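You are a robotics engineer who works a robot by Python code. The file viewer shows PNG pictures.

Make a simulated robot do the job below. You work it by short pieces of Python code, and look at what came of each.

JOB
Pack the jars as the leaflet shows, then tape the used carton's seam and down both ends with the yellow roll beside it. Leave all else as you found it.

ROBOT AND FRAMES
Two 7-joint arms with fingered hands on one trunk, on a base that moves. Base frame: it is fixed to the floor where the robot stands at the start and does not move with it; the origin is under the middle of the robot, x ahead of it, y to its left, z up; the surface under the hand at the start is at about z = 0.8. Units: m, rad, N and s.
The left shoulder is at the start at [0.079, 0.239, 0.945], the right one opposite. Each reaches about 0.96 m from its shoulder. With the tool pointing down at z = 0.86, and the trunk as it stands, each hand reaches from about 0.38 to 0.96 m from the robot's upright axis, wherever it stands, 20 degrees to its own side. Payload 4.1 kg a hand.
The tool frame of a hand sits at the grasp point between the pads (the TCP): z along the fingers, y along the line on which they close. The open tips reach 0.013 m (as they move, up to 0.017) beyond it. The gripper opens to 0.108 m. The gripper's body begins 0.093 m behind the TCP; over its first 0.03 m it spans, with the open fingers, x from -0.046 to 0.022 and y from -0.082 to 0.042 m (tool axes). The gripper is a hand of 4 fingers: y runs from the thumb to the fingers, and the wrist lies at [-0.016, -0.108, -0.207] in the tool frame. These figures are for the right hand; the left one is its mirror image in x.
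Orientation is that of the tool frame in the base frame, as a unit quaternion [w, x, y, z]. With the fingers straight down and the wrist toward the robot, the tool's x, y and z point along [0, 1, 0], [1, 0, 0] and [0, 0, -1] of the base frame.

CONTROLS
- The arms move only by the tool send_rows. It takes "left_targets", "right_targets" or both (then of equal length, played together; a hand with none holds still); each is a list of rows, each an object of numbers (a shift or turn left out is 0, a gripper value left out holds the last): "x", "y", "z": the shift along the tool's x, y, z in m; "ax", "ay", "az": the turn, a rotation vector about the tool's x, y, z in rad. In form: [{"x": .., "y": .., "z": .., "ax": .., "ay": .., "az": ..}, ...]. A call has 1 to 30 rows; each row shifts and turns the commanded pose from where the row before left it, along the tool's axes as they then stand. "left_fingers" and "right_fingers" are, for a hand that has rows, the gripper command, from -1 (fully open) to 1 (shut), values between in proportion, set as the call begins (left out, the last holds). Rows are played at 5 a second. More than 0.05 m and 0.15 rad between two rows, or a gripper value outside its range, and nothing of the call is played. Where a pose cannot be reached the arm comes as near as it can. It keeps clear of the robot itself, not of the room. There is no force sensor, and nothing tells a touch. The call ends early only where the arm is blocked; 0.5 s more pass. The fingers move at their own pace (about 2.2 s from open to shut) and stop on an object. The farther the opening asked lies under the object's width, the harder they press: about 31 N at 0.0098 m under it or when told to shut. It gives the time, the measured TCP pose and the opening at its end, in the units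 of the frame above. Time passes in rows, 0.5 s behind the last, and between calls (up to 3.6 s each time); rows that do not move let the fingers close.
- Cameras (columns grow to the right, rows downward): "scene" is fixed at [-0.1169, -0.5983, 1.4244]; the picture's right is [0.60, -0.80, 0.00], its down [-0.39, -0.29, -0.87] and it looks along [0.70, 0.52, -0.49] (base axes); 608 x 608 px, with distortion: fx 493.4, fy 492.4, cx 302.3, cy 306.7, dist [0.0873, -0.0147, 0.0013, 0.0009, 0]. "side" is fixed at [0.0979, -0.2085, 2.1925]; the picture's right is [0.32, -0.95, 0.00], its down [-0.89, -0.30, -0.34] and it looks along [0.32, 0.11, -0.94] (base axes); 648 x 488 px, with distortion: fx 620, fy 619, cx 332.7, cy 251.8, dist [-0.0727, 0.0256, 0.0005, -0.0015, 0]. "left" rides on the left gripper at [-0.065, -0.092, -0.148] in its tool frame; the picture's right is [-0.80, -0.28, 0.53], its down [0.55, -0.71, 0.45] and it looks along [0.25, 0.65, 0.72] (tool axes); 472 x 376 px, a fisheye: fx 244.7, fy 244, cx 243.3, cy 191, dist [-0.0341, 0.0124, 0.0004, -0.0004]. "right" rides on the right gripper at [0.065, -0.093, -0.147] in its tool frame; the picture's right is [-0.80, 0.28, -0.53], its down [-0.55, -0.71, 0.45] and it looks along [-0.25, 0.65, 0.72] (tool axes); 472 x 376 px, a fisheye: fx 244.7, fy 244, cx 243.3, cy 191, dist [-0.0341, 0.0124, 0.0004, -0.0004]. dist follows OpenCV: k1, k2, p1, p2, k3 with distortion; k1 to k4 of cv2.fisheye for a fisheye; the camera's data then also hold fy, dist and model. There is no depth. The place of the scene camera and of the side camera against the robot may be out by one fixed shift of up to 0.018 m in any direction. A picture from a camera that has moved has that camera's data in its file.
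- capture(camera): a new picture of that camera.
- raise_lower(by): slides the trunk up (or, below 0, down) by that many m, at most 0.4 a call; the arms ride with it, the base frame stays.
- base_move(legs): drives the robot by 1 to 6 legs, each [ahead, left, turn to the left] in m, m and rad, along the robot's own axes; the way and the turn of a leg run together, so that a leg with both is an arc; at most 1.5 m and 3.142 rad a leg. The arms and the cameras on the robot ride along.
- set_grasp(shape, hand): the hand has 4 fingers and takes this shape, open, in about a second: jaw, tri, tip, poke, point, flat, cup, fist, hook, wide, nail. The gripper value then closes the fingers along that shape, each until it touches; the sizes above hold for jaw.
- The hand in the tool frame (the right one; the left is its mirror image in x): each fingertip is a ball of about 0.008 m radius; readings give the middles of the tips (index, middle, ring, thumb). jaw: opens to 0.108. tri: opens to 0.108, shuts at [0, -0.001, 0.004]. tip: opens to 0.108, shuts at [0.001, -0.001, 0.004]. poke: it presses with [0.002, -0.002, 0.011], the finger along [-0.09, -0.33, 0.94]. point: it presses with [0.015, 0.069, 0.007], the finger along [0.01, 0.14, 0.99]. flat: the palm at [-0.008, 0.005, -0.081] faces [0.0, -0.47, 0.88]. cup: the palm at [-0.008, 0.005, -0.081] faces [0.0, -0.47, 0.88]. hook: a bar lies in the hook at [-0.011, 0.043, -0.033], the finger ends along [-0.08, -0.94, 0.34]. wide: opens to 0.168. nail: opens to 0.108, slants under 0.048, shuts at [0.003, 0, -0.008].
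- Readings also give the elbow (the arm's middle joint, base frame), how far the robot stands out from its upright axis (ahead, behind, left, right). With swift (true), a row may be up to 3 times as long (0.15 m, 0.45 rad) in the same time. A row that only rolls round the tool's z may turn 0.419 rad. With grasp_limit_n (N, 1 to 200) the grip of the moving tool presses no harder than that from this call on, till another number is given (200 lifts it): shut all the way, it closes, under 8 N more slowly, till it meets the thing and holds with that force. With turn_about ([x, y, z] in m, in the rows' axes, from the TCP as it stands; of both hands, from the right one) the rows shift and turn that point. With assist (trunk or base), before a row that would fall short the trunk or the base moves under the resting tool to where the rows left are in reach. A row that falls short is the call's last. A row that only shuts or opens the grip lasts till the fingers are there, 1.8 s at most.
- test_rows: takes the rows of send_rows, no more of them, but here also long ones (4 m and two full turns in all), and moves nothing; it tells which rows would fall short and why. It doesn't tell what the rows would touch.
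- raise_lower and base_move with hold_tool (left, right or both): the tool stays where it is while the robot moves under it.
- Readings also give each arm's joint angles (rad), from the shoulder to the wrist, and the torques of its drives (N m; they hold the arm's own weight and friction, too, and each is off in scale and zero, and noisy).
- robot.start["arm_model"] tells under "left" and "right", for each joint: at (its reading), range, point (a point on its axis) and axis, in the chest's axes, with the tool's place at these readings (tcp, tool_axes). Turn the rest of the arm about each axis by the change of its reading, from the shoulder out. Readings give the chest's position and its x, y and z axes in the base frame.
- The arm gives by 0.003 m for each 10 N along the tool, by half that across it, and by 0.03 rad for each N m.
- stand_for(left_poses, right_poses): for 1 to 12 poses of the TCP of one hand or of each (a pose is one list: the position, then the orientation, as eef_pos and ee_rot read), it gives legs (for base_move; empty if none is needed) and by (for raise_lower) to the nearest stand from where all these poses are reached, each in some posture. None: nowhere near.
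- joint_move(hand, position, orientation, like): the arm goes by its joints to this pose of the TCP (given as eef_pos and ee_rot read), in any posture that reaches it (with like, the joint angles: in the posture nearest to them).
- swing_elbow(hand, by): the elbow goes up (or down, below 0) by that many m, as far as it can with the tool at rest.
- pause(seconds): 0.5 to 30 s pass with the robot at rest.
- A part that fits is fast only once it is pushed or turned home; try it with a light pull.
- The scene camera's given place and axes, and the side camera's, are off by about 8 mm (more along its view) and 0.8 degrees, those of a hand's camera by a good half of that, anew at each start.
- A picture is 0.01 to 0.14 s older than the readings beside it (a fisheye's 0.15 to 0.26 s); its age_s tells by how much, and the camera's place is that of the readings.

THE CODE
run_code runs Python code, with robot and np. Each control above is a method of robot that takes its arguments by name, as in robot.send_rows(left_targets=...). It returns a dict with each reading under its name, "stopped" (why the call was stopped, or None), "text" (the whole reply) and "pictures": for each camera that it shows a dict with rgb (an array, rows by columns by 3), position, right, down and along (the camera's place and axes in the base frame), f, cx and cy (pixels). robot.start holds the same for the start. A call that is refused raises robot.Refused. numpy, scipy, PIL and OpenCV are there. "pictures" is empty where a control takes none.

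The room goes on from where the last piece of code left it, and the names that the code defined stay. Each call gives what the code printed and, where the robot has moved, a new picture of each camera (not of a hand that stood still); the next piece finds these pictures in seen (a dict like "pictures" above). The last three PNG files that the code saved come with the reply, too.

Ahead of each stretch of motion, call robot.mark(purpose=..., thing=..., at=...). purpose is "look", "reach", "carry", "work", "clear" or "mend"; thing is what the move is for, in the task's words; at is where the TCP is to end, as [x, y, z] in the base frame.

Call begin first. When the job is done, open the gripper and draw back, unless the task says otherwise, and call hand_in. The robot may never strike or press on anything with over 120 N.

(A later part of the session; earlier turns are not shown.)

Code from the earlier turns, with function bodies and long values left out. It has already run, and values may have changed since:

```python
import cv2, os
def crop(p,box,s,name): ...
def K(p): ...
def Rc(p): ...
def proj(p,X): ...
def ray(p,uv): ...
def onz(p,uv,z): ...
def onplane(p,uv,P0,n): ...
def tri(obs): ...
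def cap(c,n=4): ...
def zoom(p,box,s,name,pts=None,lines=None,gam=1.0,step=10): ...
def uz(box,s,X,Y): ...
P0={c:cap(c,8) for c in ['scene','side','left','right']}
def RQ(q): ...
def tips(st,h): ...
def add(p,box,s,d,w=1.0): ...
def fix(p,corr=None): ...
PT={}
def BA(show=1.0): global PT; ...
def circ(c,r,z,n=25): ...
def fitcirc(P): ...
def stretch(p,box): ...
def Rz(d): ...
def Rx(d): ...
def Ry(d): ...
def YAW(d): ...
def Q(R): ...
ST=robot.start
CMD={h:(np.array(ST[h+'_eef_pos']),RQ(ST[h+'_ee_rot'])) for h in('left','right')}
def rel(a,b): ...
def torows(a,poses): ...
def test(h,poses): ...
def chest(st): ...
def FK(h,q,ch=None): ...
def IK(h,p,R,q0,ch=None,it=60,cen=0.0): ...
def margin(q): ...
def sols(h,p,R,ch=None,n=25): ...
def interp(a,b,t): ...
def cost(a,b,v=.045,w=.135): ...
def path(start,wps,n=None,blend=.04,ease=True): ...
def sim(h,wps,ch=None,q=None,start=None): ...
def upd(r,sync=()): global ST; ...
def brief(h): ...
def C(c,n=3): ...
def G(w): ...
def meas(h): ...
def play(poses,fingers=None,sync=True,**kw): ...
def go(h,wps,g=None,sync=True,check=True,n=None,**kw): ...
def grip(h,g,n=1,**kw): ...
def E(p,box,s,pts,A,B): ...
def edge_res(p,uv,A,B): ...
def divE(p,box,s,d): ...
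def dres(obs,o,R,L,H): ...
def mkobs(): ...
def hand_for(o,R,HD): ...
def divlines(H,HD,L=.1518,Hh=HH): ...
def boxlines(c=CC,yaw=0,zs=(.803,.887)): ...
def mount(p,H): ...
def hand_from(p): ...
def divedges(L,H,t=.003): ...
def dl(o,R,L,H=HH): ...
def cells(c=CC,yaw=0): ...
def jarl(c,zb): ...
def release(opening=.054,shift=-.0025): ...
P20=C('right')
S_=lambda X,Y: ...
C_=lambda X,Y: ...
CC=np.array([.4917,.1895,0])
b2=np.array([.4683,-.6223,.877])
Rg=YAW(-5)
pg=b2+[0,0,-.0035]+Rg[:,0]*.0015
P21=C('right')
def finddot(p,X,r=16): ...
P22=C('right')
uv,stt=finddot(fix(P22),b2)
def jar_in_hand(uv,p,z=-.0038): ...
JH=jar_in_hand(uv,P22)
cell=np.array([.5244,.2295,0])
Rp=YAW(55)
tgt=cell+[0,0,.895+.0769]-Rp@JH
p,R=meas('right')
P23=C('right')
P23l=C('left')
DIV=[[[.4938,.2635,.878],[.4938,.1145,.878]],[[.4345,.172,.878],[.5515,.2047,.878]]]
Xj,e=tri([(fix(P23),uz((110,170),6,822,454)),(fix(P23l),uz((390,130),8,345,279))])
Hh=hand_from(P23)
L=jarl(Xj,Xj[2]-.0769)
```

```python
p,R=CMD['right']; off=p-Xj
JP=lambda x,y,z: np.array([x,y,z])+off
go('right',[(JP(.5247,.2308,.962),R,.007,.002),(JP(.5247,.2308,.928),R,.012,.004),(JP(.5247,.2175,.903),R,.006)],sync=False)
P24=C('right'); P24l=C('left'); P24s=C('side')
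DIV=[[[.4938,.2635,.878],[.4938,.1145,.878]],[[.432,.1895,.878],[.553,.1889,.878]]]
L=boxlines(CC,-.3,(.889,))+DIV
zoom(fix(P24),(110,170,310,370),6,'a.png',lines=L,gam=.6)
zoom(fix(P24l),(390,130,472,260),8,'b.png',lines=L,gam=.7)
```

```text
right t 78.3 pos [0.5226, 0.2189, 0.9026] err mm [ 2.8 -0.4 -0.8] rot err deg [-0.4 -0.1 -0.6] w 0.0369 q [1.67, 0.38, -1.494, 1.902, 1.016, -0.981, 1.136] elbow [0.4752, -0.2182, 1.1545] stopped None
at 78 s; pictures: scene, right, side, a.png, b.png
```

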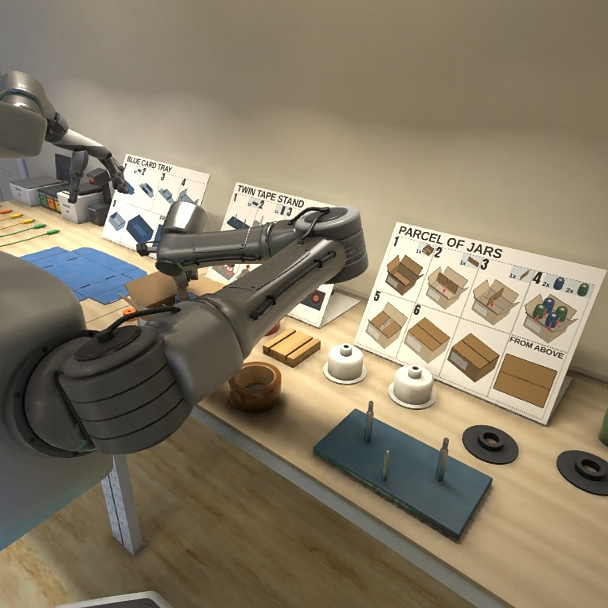

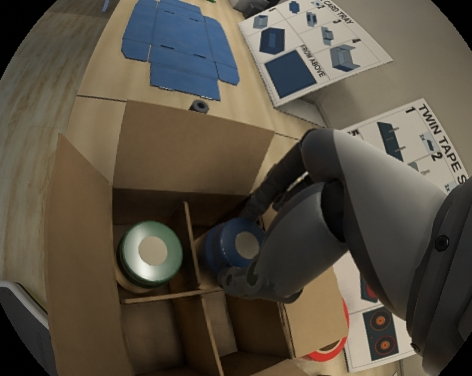

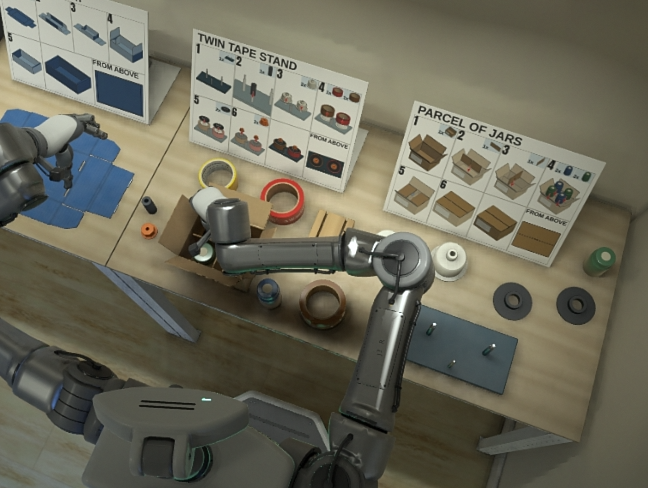

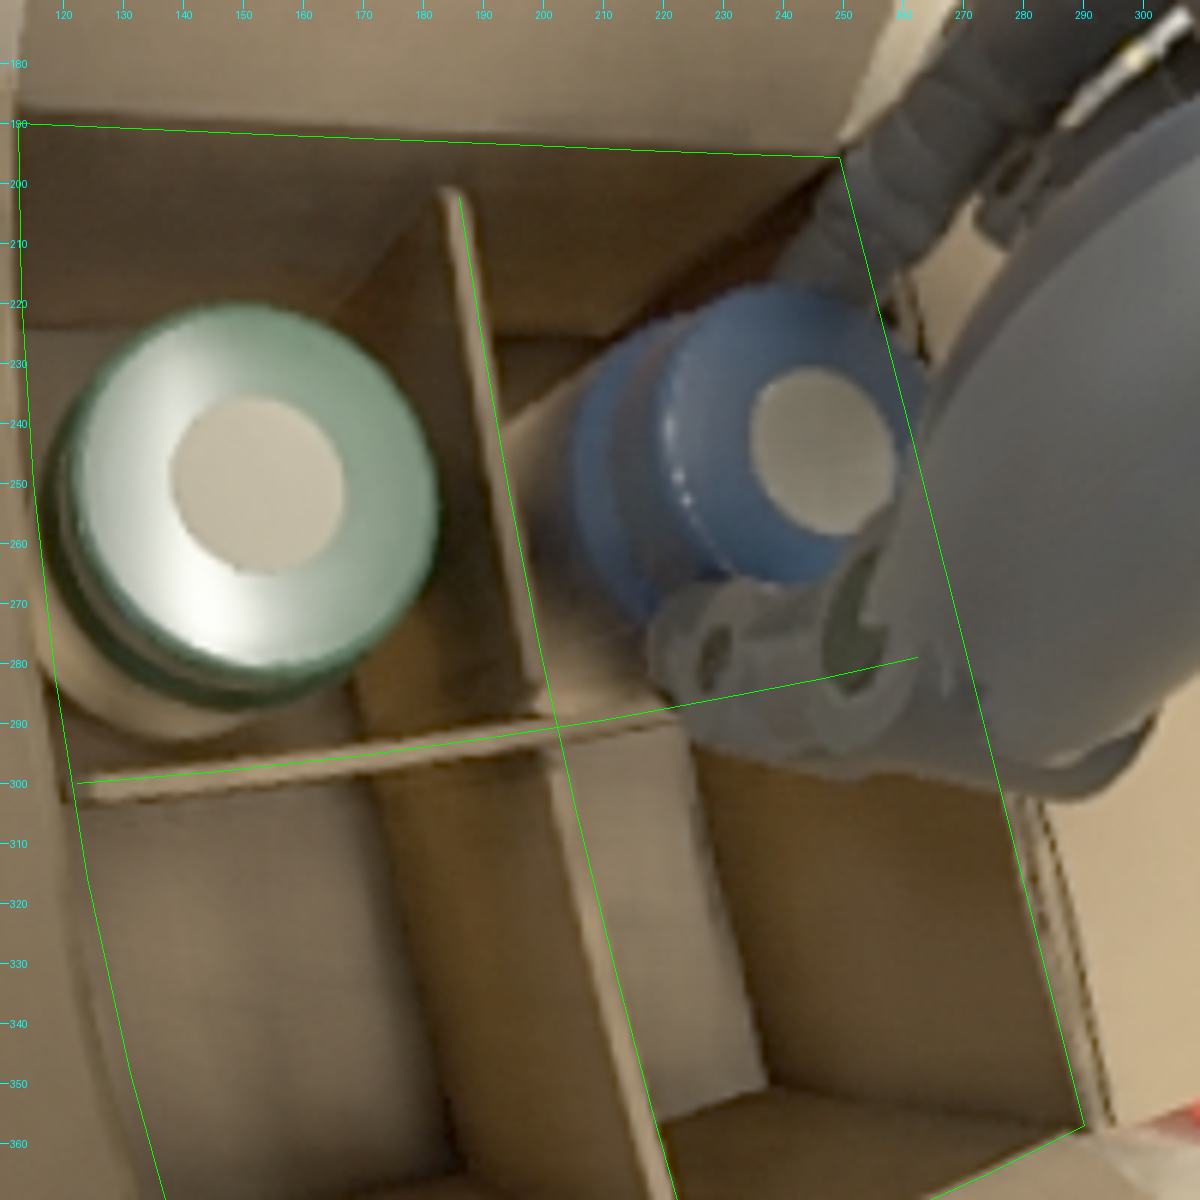

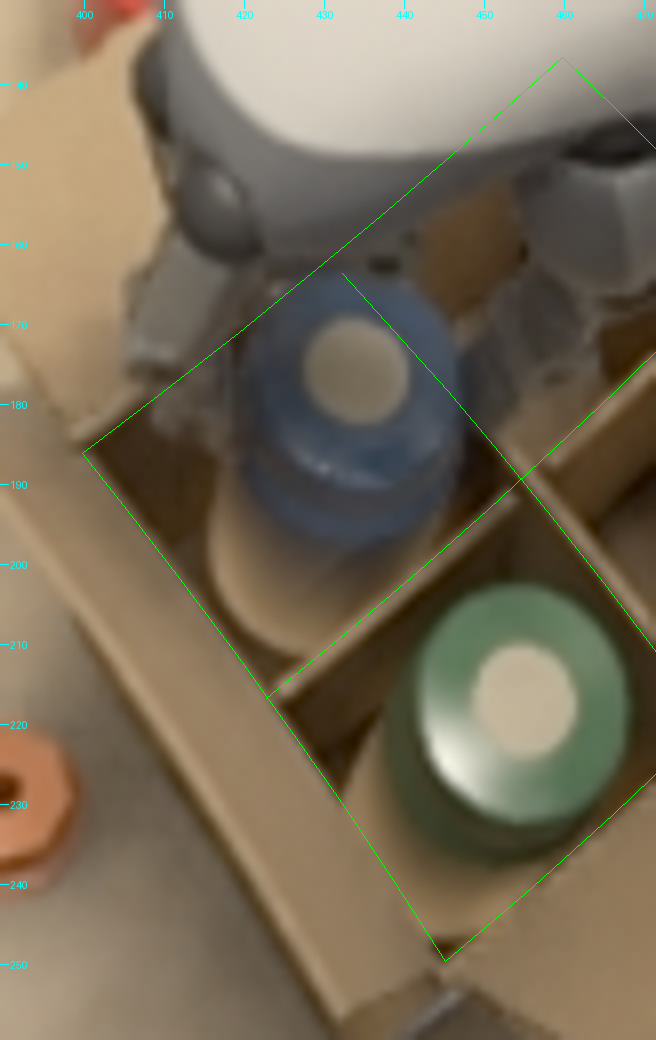

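```python
Xj,e=tri([(fix(P24),uz((110,170),6,824,451)),(fix(P24l),uz((390,130),8,357,372))]); print(Xj,e)
p,R=CMD['right']; off=p-Xj
go('right',[(JP(.5242,.2280,.899),R,.006,.002),(JP(.5242,.2280,.8845),R,.005)],sync=False)
P25=C('right'); P25l=C('left'); print(ST['right_joint torques'],ST['right_fingertips'])
zoom(fix(P25),(110,140,320,370),5,'a.png',lines=L,gam=.6)
zoom(fix(P25l),(390,130,472,260),8,'b.png',lines=L,gam=.7)
```

```text
[0.5248 0.2166 0.9061] [array([0.3, 0.1]), array([0. , 0.1])]
right t 80.2 pos [0.5237, 0.2319, 0.88] err mm [ 4.5  1.2 -1.8] rot err deg [-0.3 -0.1 -0.5] w 0.0369 q [1.639, 0.333, -1.513, 1.861, 0.969, -0.974, 1.145] elbow [0.4749, -0.207, 1.1376] stopped None
[17.81, 3.63, 9.76, -1.04, -0.76, 0.44, -0.03] [[-0.0002, 0.0235, 0.0047], [-0.0092, -0.0023, -0.0641], [-0.0274, -0.005, -0.0709], [-0.0027, -0.0322, 0.0034]]
at 80 s; pictures: scene, right, side, a.png, b.png
```

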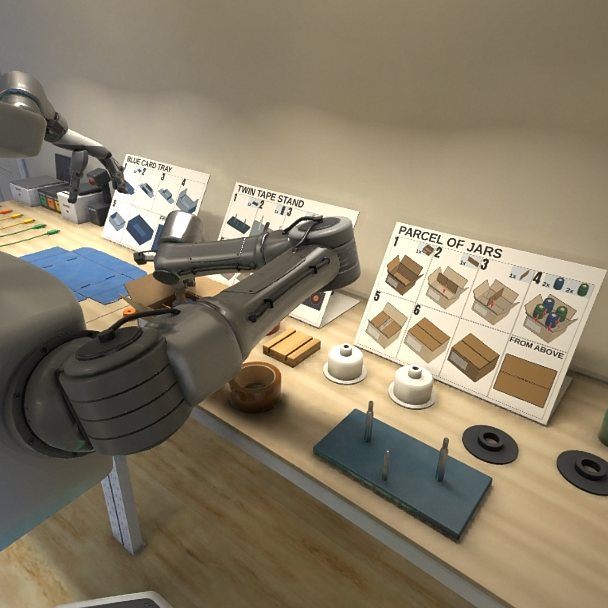

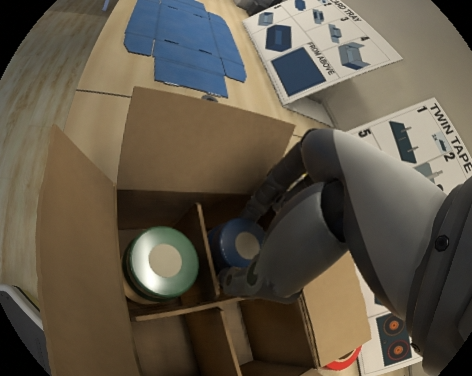

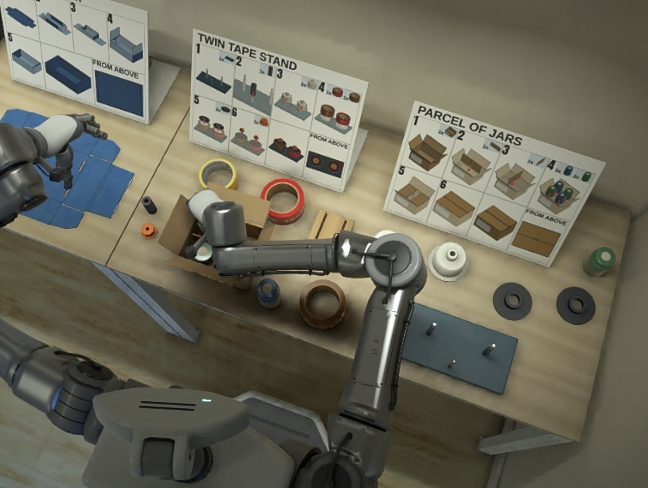

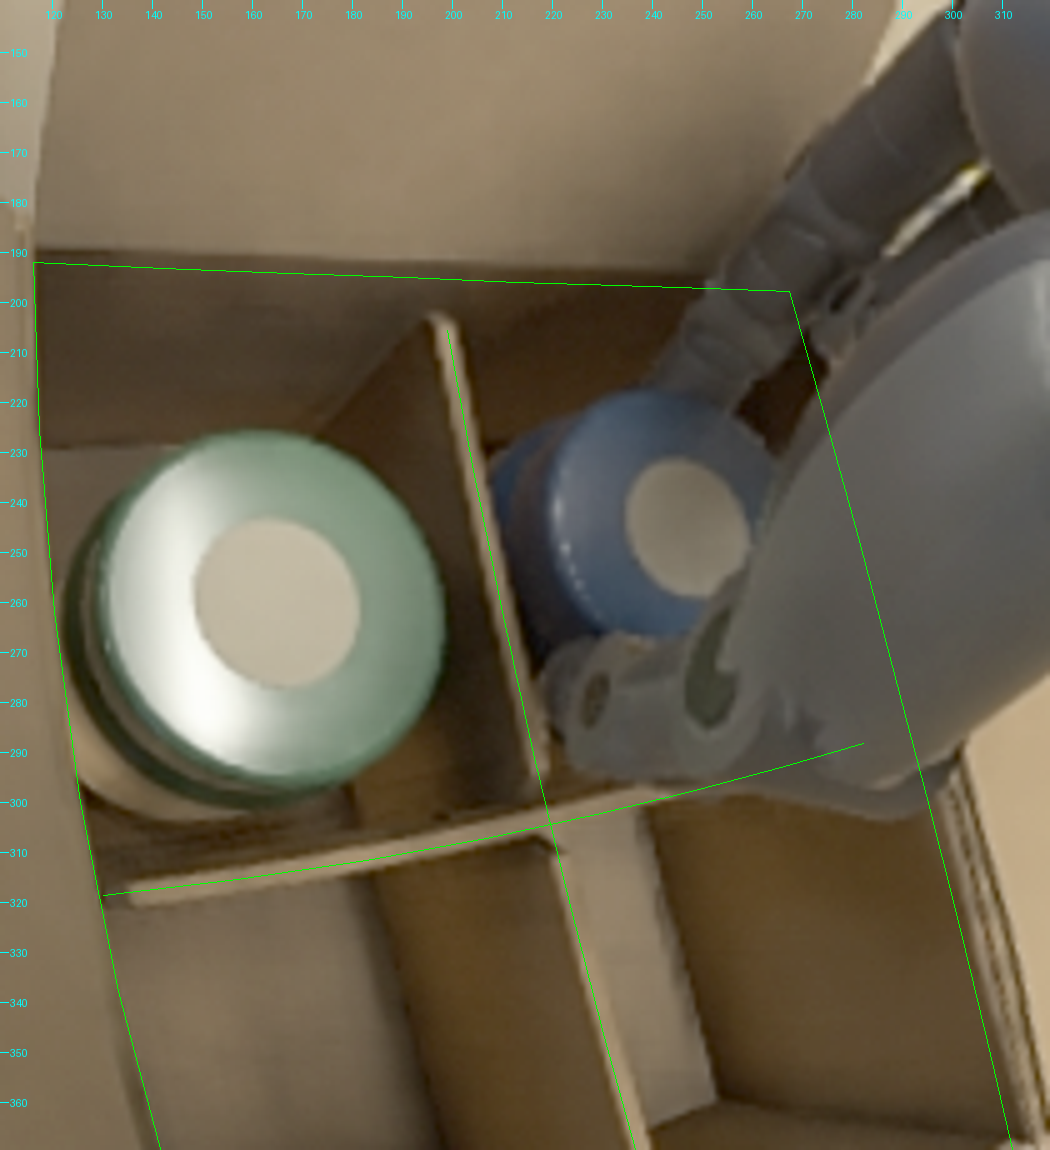

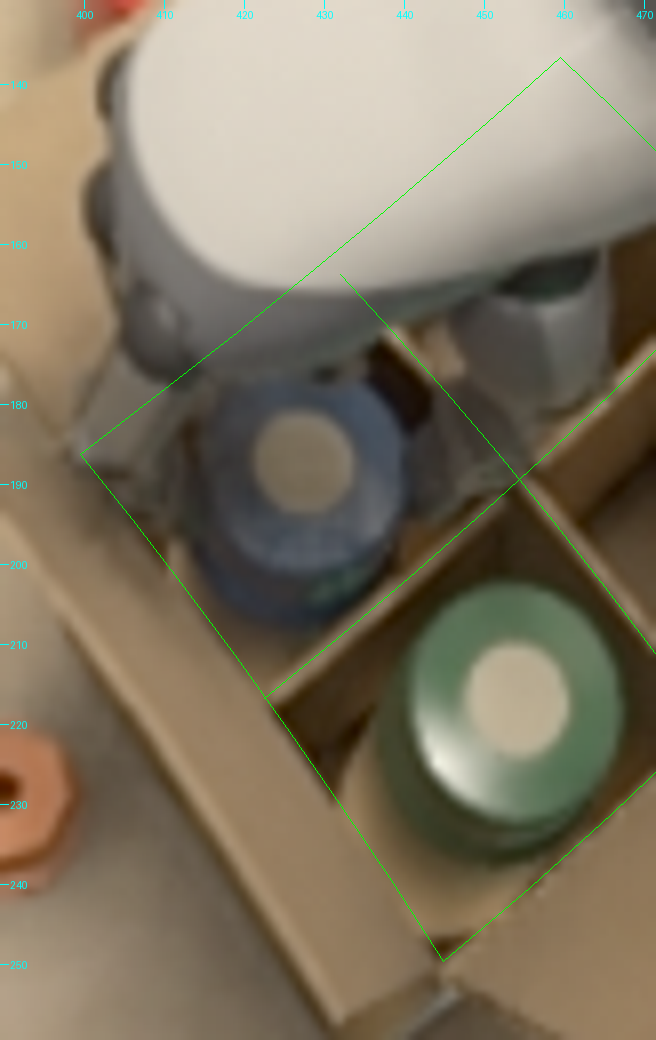

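```python
robot.mark(purpose='clear',thing='blue jar',at=[.522,.228,1.0])
def release(opening=.049,shift=-.004):
    p,R=CMD['right']; d=R[:,1]*shift
    play({'right':[(p+d*.6,R),(p+d,R),(p+d,R)]},{'right':G(opening)},sync=False); print(ST['right_fingertips'])
release()
P26=C('right'); P26l=C('left')
zoom(fix(P26),(110,140,320,370),5,'a.png',lines=L,gam=.6)
zoom(fix(P26l),(390,130,472,260),8,'b.png',lines=L,gam=.7)
```

```text
right t 81.3 pos [0.5212, 0.228, 0.8815] err mm [ 4.3  0.5 -0.3] rot err deg [-0.5 -0.1 -0.5] w 0.0468 q [1.637, 0.344, -1.511, 1.878, 0.965, -0.981, 1.152] elbow [0.4759, -0.2138, 1.1332] stopped None
[[0.0003, 0.0292, 0.004], [-0.0086, -0.0027, -0.0592], [-0.0276, -0.0072, -0.0668], [-0.0026, -0.0339, 0.0029]]
at 81 s; pictures: scene, right, side, a.png, b.png
```

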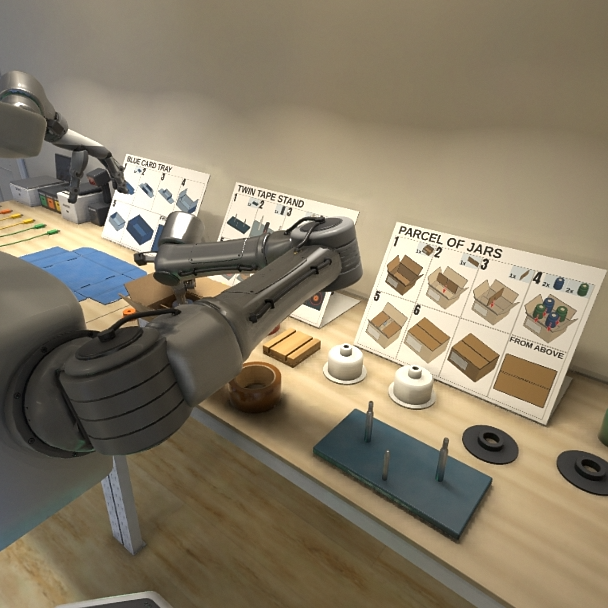

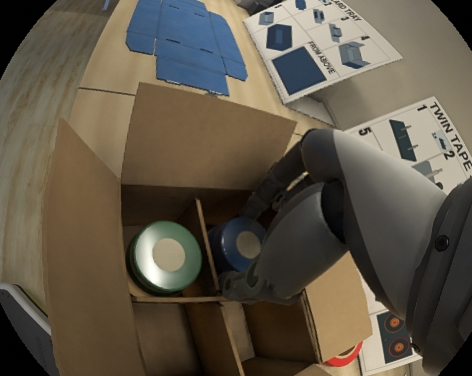

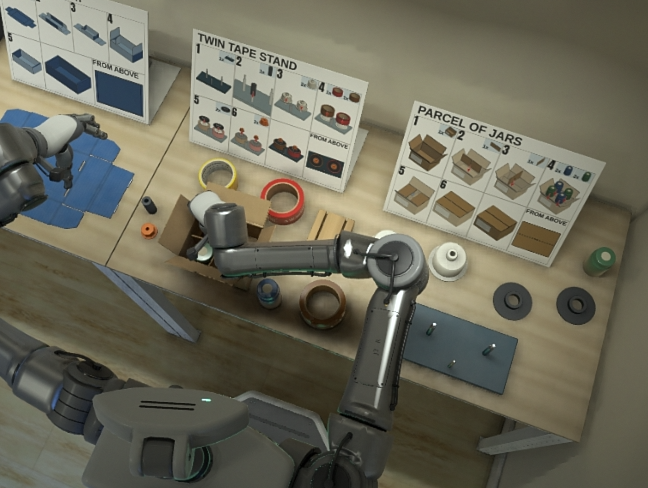

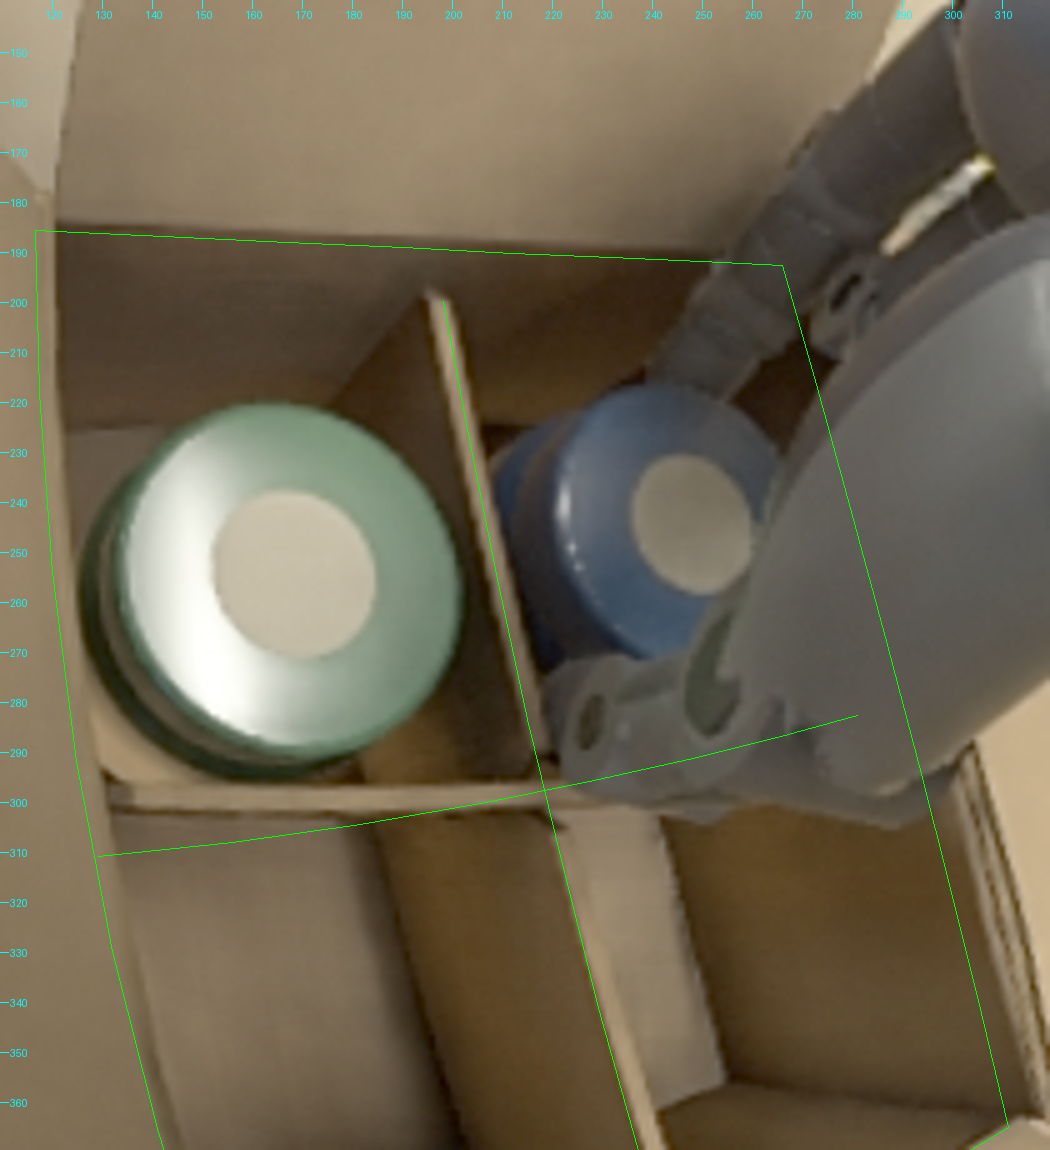

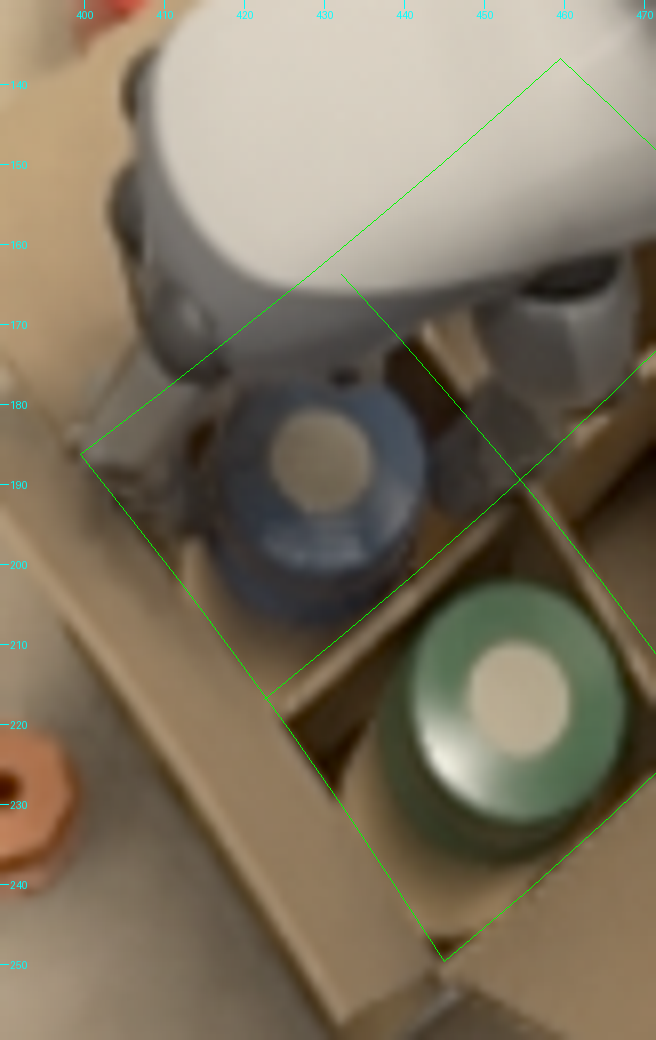

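```python
g2=np.array([PT['g2'][0],PT['g2'][1],.878]); Rg=YAW(-8)
robot.mark(purpose='reach',thing='green jar',at=[float(g2[0]),float(g2[1]),.874])
p,R=meas('right')
W=[(p+[0,0,.025],R,.012,.005),(p+[0,0,.135],R,.045,.05),([.66,-.2,1.02],YAW(30),.048,.2),([g2[0]-.02,g2[1]+.005,1.0],Rg,.048,.06),([g2[0],g2[1],.925],Rg,.03)]
go('right',W)
P27=C('right'); P27c=C('scene'); P27s=C('side')
zoom(fix(P27),(150,170,310,350),6,'a.png',pts=[g2],lines=[circ(g2,.0232,g2[2])],gam=.7)
zoom(fix(P27s),(150,170,310,310),7,'b.png',lines=L,gam=.7)
```

```text
right t 87.7 pos [0.7557, -0.6394, 0.9191] err mm [ 3.3  2.4 -5.9] rot err deg [ 0.5 -0.2  0.1] w 0.0527 q [1.319, 1.319, -1.408, 1.058, 1.682, -0.812, 0.183] elbow [0.3127, -0.5459, 1.1536] stopped None
at 88 s; pictures: scene, right, side, a.png, b.png
```

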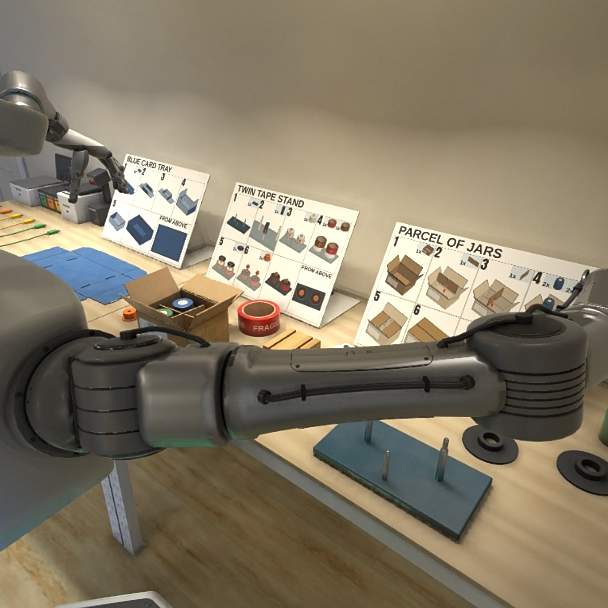

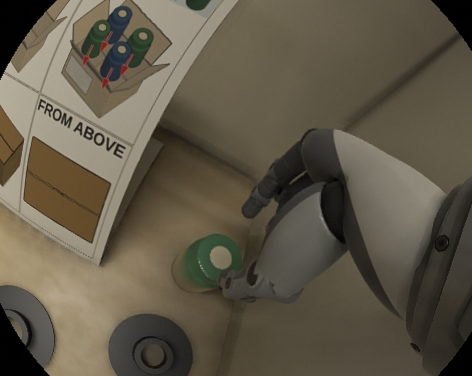

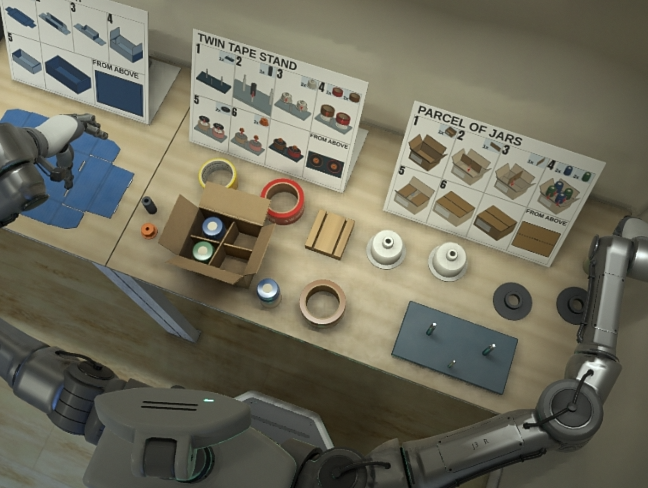

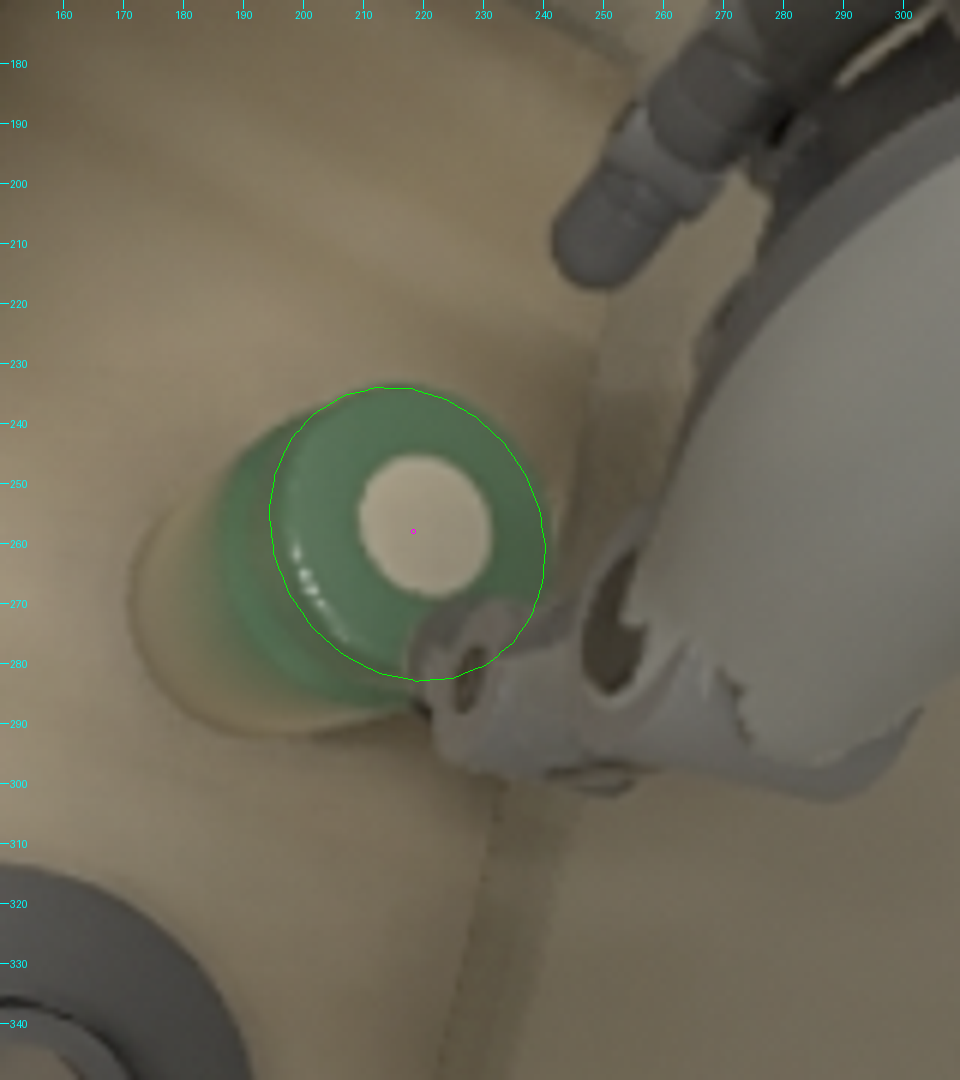

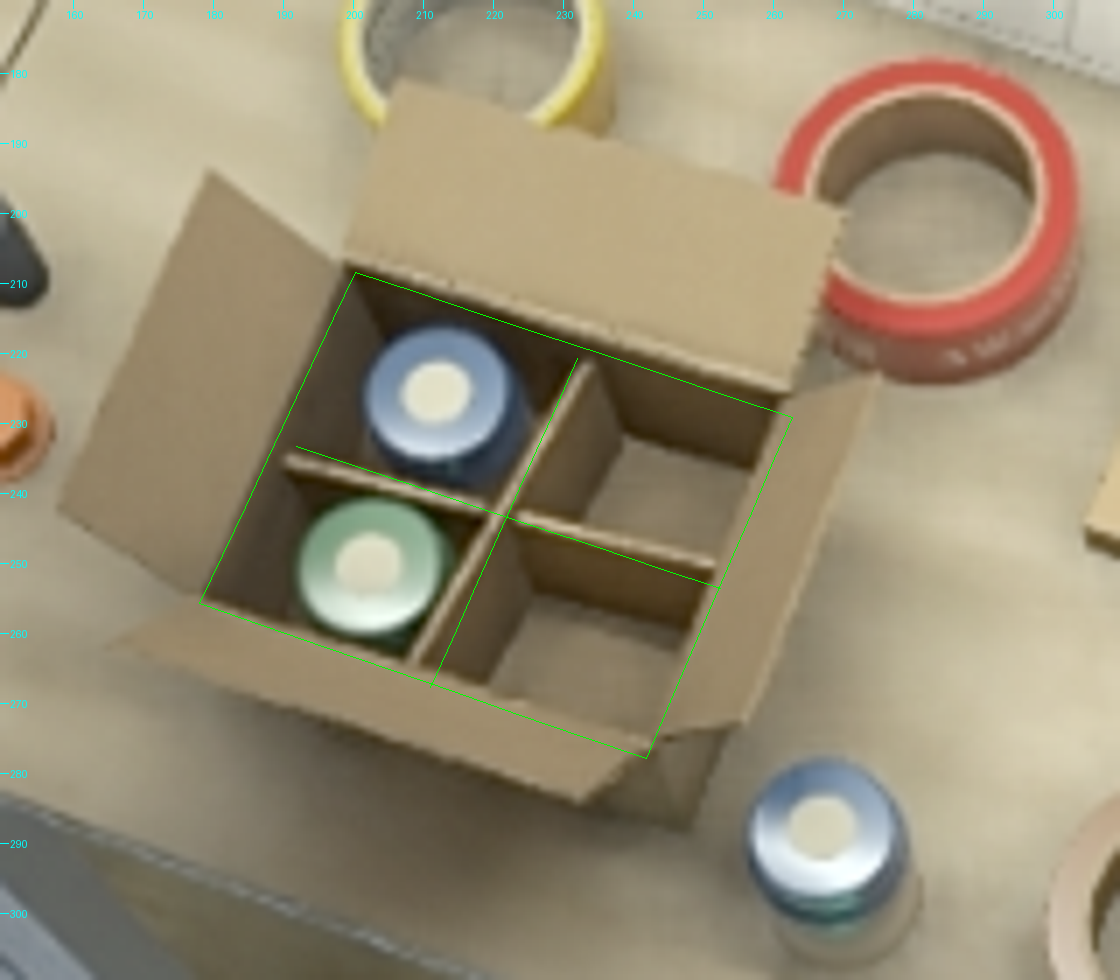

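```python
uv27=uz((150,170),6,426,526)
print(tri([(fix(P27),uv27),(fix(P20),uz((50,20),4.6,1016,388)),(fix(P0['side']),uz((430,200),4.5,791,253))]))
g2=onz(fix(P27),uv27,.879); print(g2)
pg=g2+[0,0,-.0038]+Rg[:,0]*.002+Rg[:,1]*.001
go('right',[(pg+[0,0,.025],Rg,.012,.01),(pg,Rg,.01)],G(.068))
P28=C('right')
zoom(fix(P28),(170,150,330,330),6,'a.png',gam=.7)
qs=fix(P27s); S_=lambda X,Y:(qs,uz((150,170),7,X,Y))
for n,a,z in [('LfF',(211,169),.943),('LfN',(57,509),.943),('RfF',(882,371),.940),('RfN',(748,722),.941),('NfR',(582,802),.945),('tNL',(201,595),.888),('tFR',(788,397),.889),('tFL',(345,265),.889),('long L',(287,460),.878),('long R',(712,566),.878),('short F',(588,362),.878),('short N',(414,660),.878),('blue',(437,392),.884),('green',(368,565),.884)]: print(n,onz(*S_(*a),z))
```

```text
(array([ 0.7526, -0.642 ,  0.8815]), [array([-0.1, -0.1]), array([0.4, 0.2]), array([-0.3, -0. ])])
[ 0.7536 -0.6432  0.879 ]
right t 89.4 pos [0.7517, -0.6431, 0.876] err mm [-3.2 -1.7  0.8] rot err deg [-0.2  0.1  0.1] w 0.0679 q [1.276, 1.306, -1.457, 1.061, 1.682, -0.73, 0.195] elbow [0.3135, -0.5479, 1.1377] stopped None
LfF [0.5526 0.3046 0.943 ]
LfN [0.4307 0.3018 0.943 ]
RfF [0.559  0.0786 0.94  ]
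RfN [0.4376 0.0751 0.941 ]
NfR [0.3966 0.1117 0.945 ]
tNL [0.4337 0.2683 0.888 ]
tFR [0.5592 0.116  0.889 ]
tFL [0.5548 0.2707 0.889 ]
long L [0.4885 0.2647 0.878 ]
long R [0.5001 0.1201 0.878 ]
short F [0.553  0.1853 0.878 ]
short N [0.4387 0.1982 0.878 ]
blue [0.5248 0.2259 0.884 ]
green [0.462  0.2231 0.884 ]
at 89 s; pictures: scene, right, side, a.png
```

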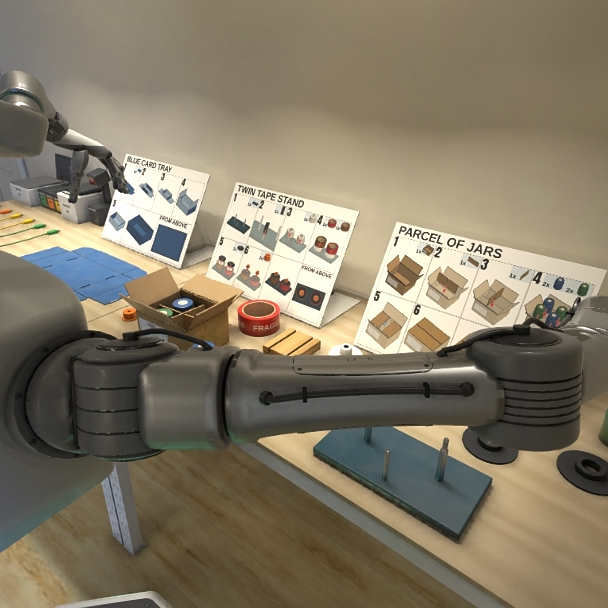

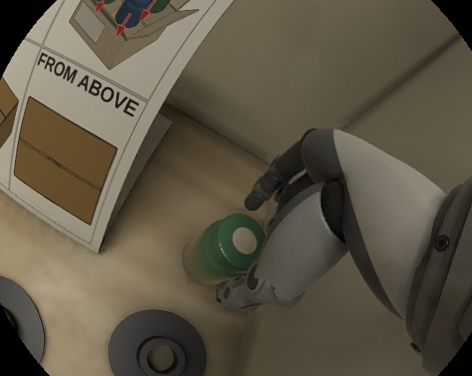

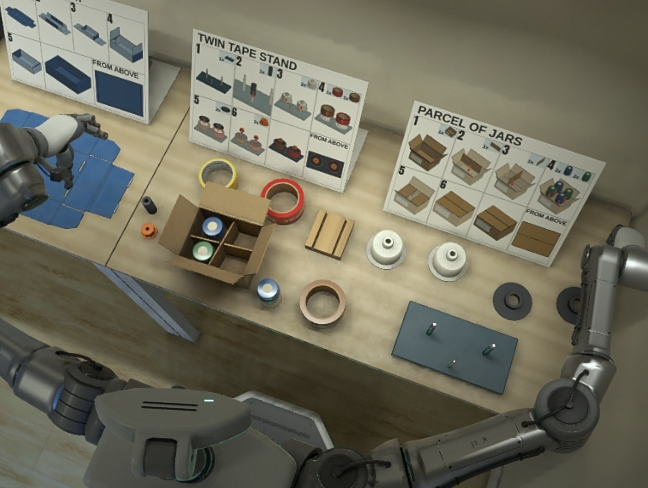

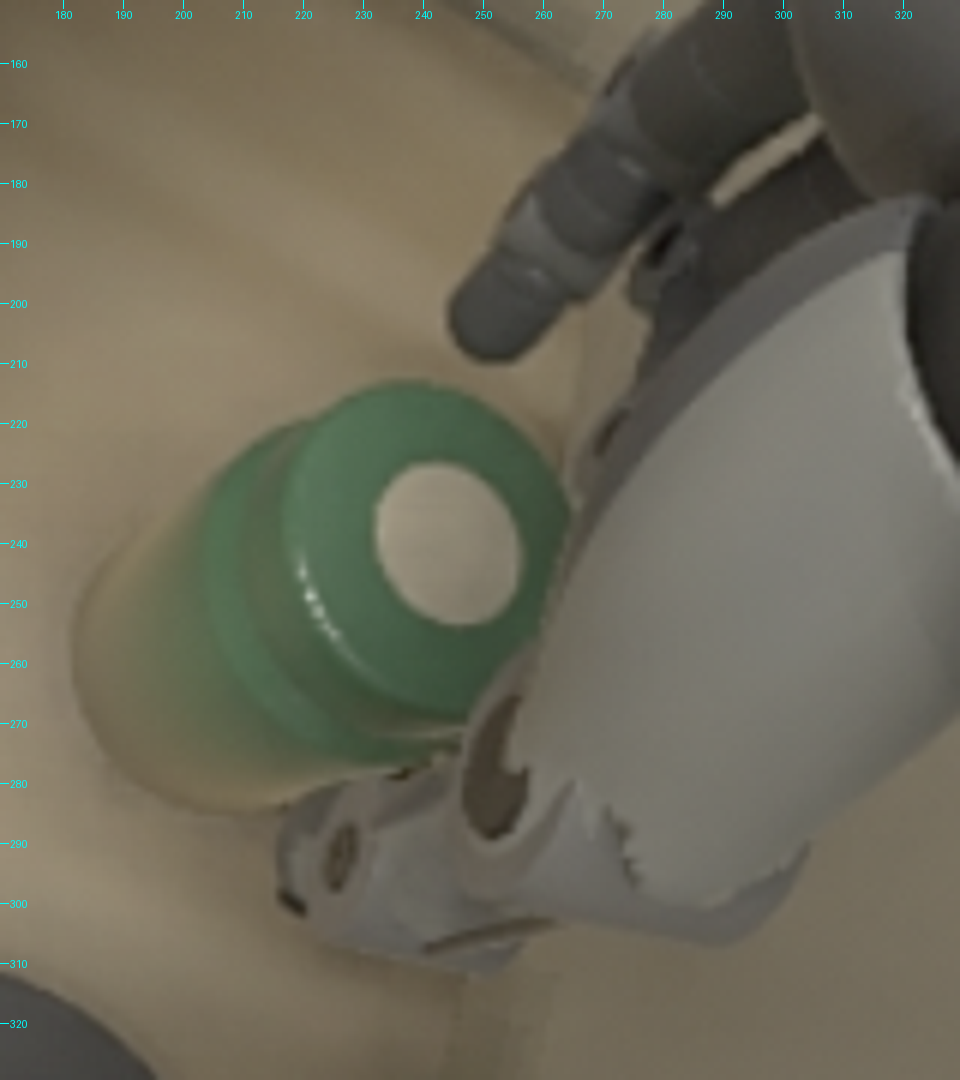

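```python
grip('right',1,grasp_limit_n=16)
assert .034<ST['right_grip_width']<.046
CC=np.array([.4955,.1918,0]); CY=1.5
JH=np.array([-.0025,-.002,-.0035]); cell=np.array([.5285,.153,0]); Rp=YAW(56)
tgt=cell+[0,0,.899+.0769]-Rp@JH
robot.mark(purpose='carry',thing='green jar',at=[float(tgt[0]),float(tgt[1]),.880])
p,R=meas('right')
go('right',[(p+[0,0,.03],R,.015,.01),(p+[-.04,.02,.15],R,.045,.07),([.65,-.22,1.055],YAW(30),.048,.2),(tgt+[0,0,.085],Rp,.048,.05),(tgt,Rp,.025)])
P29=C('right'); P29l=C('left'); P29s=C('side')
DIV=[[[.4885,.2647,.878],[.5005,.116,.878]],[[.4357,.1985,.878],[.555,.185,.878]]]
L=boxlines(CC,CY,(.889,))+DIV+jarl(cell,.899)
zoom(fix(P29),(100,150,310,370),5.5,'a.png',lines=L,gam=.6)
zoom(fix(P29l),(390,110,472,250),8,'b.png',lines=L,gam=.7)
```

```text
right t 91.7 pos [0.7516, -0.6432, 0.8759] err mm [-3.3 -1.8  0.7] rot err deg [-0.2  0.   0.1] w 0.0421 q [1.276, 1.306, -1.457, 1.063, 1.681, -0.728, 0.197] elbow [0.3136, -0.5471, 1.1378] stopped None
[[0.0013, 0.0265, 0.004], [-0.0106, -0.0041, -0.0572], [-0.0266, -0.0089, -0.0654], [-0.0023, -0.0283, 0.0034]]
right t 97.9 pos [0.5327, 0.1558, 0.9728] err mm [ 5.2 -0.3  0.4] rot err deg [-0.1  0.1 -0.1] w 0.041 q [1.728, 0.585, -1.408, 2.03, 1.197, -0.981, 1.005] elbow [0.4611, -0.2874, 1.2037] stopped None
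at 98 s; pictures: scene, right, side, a.png, b.png
```

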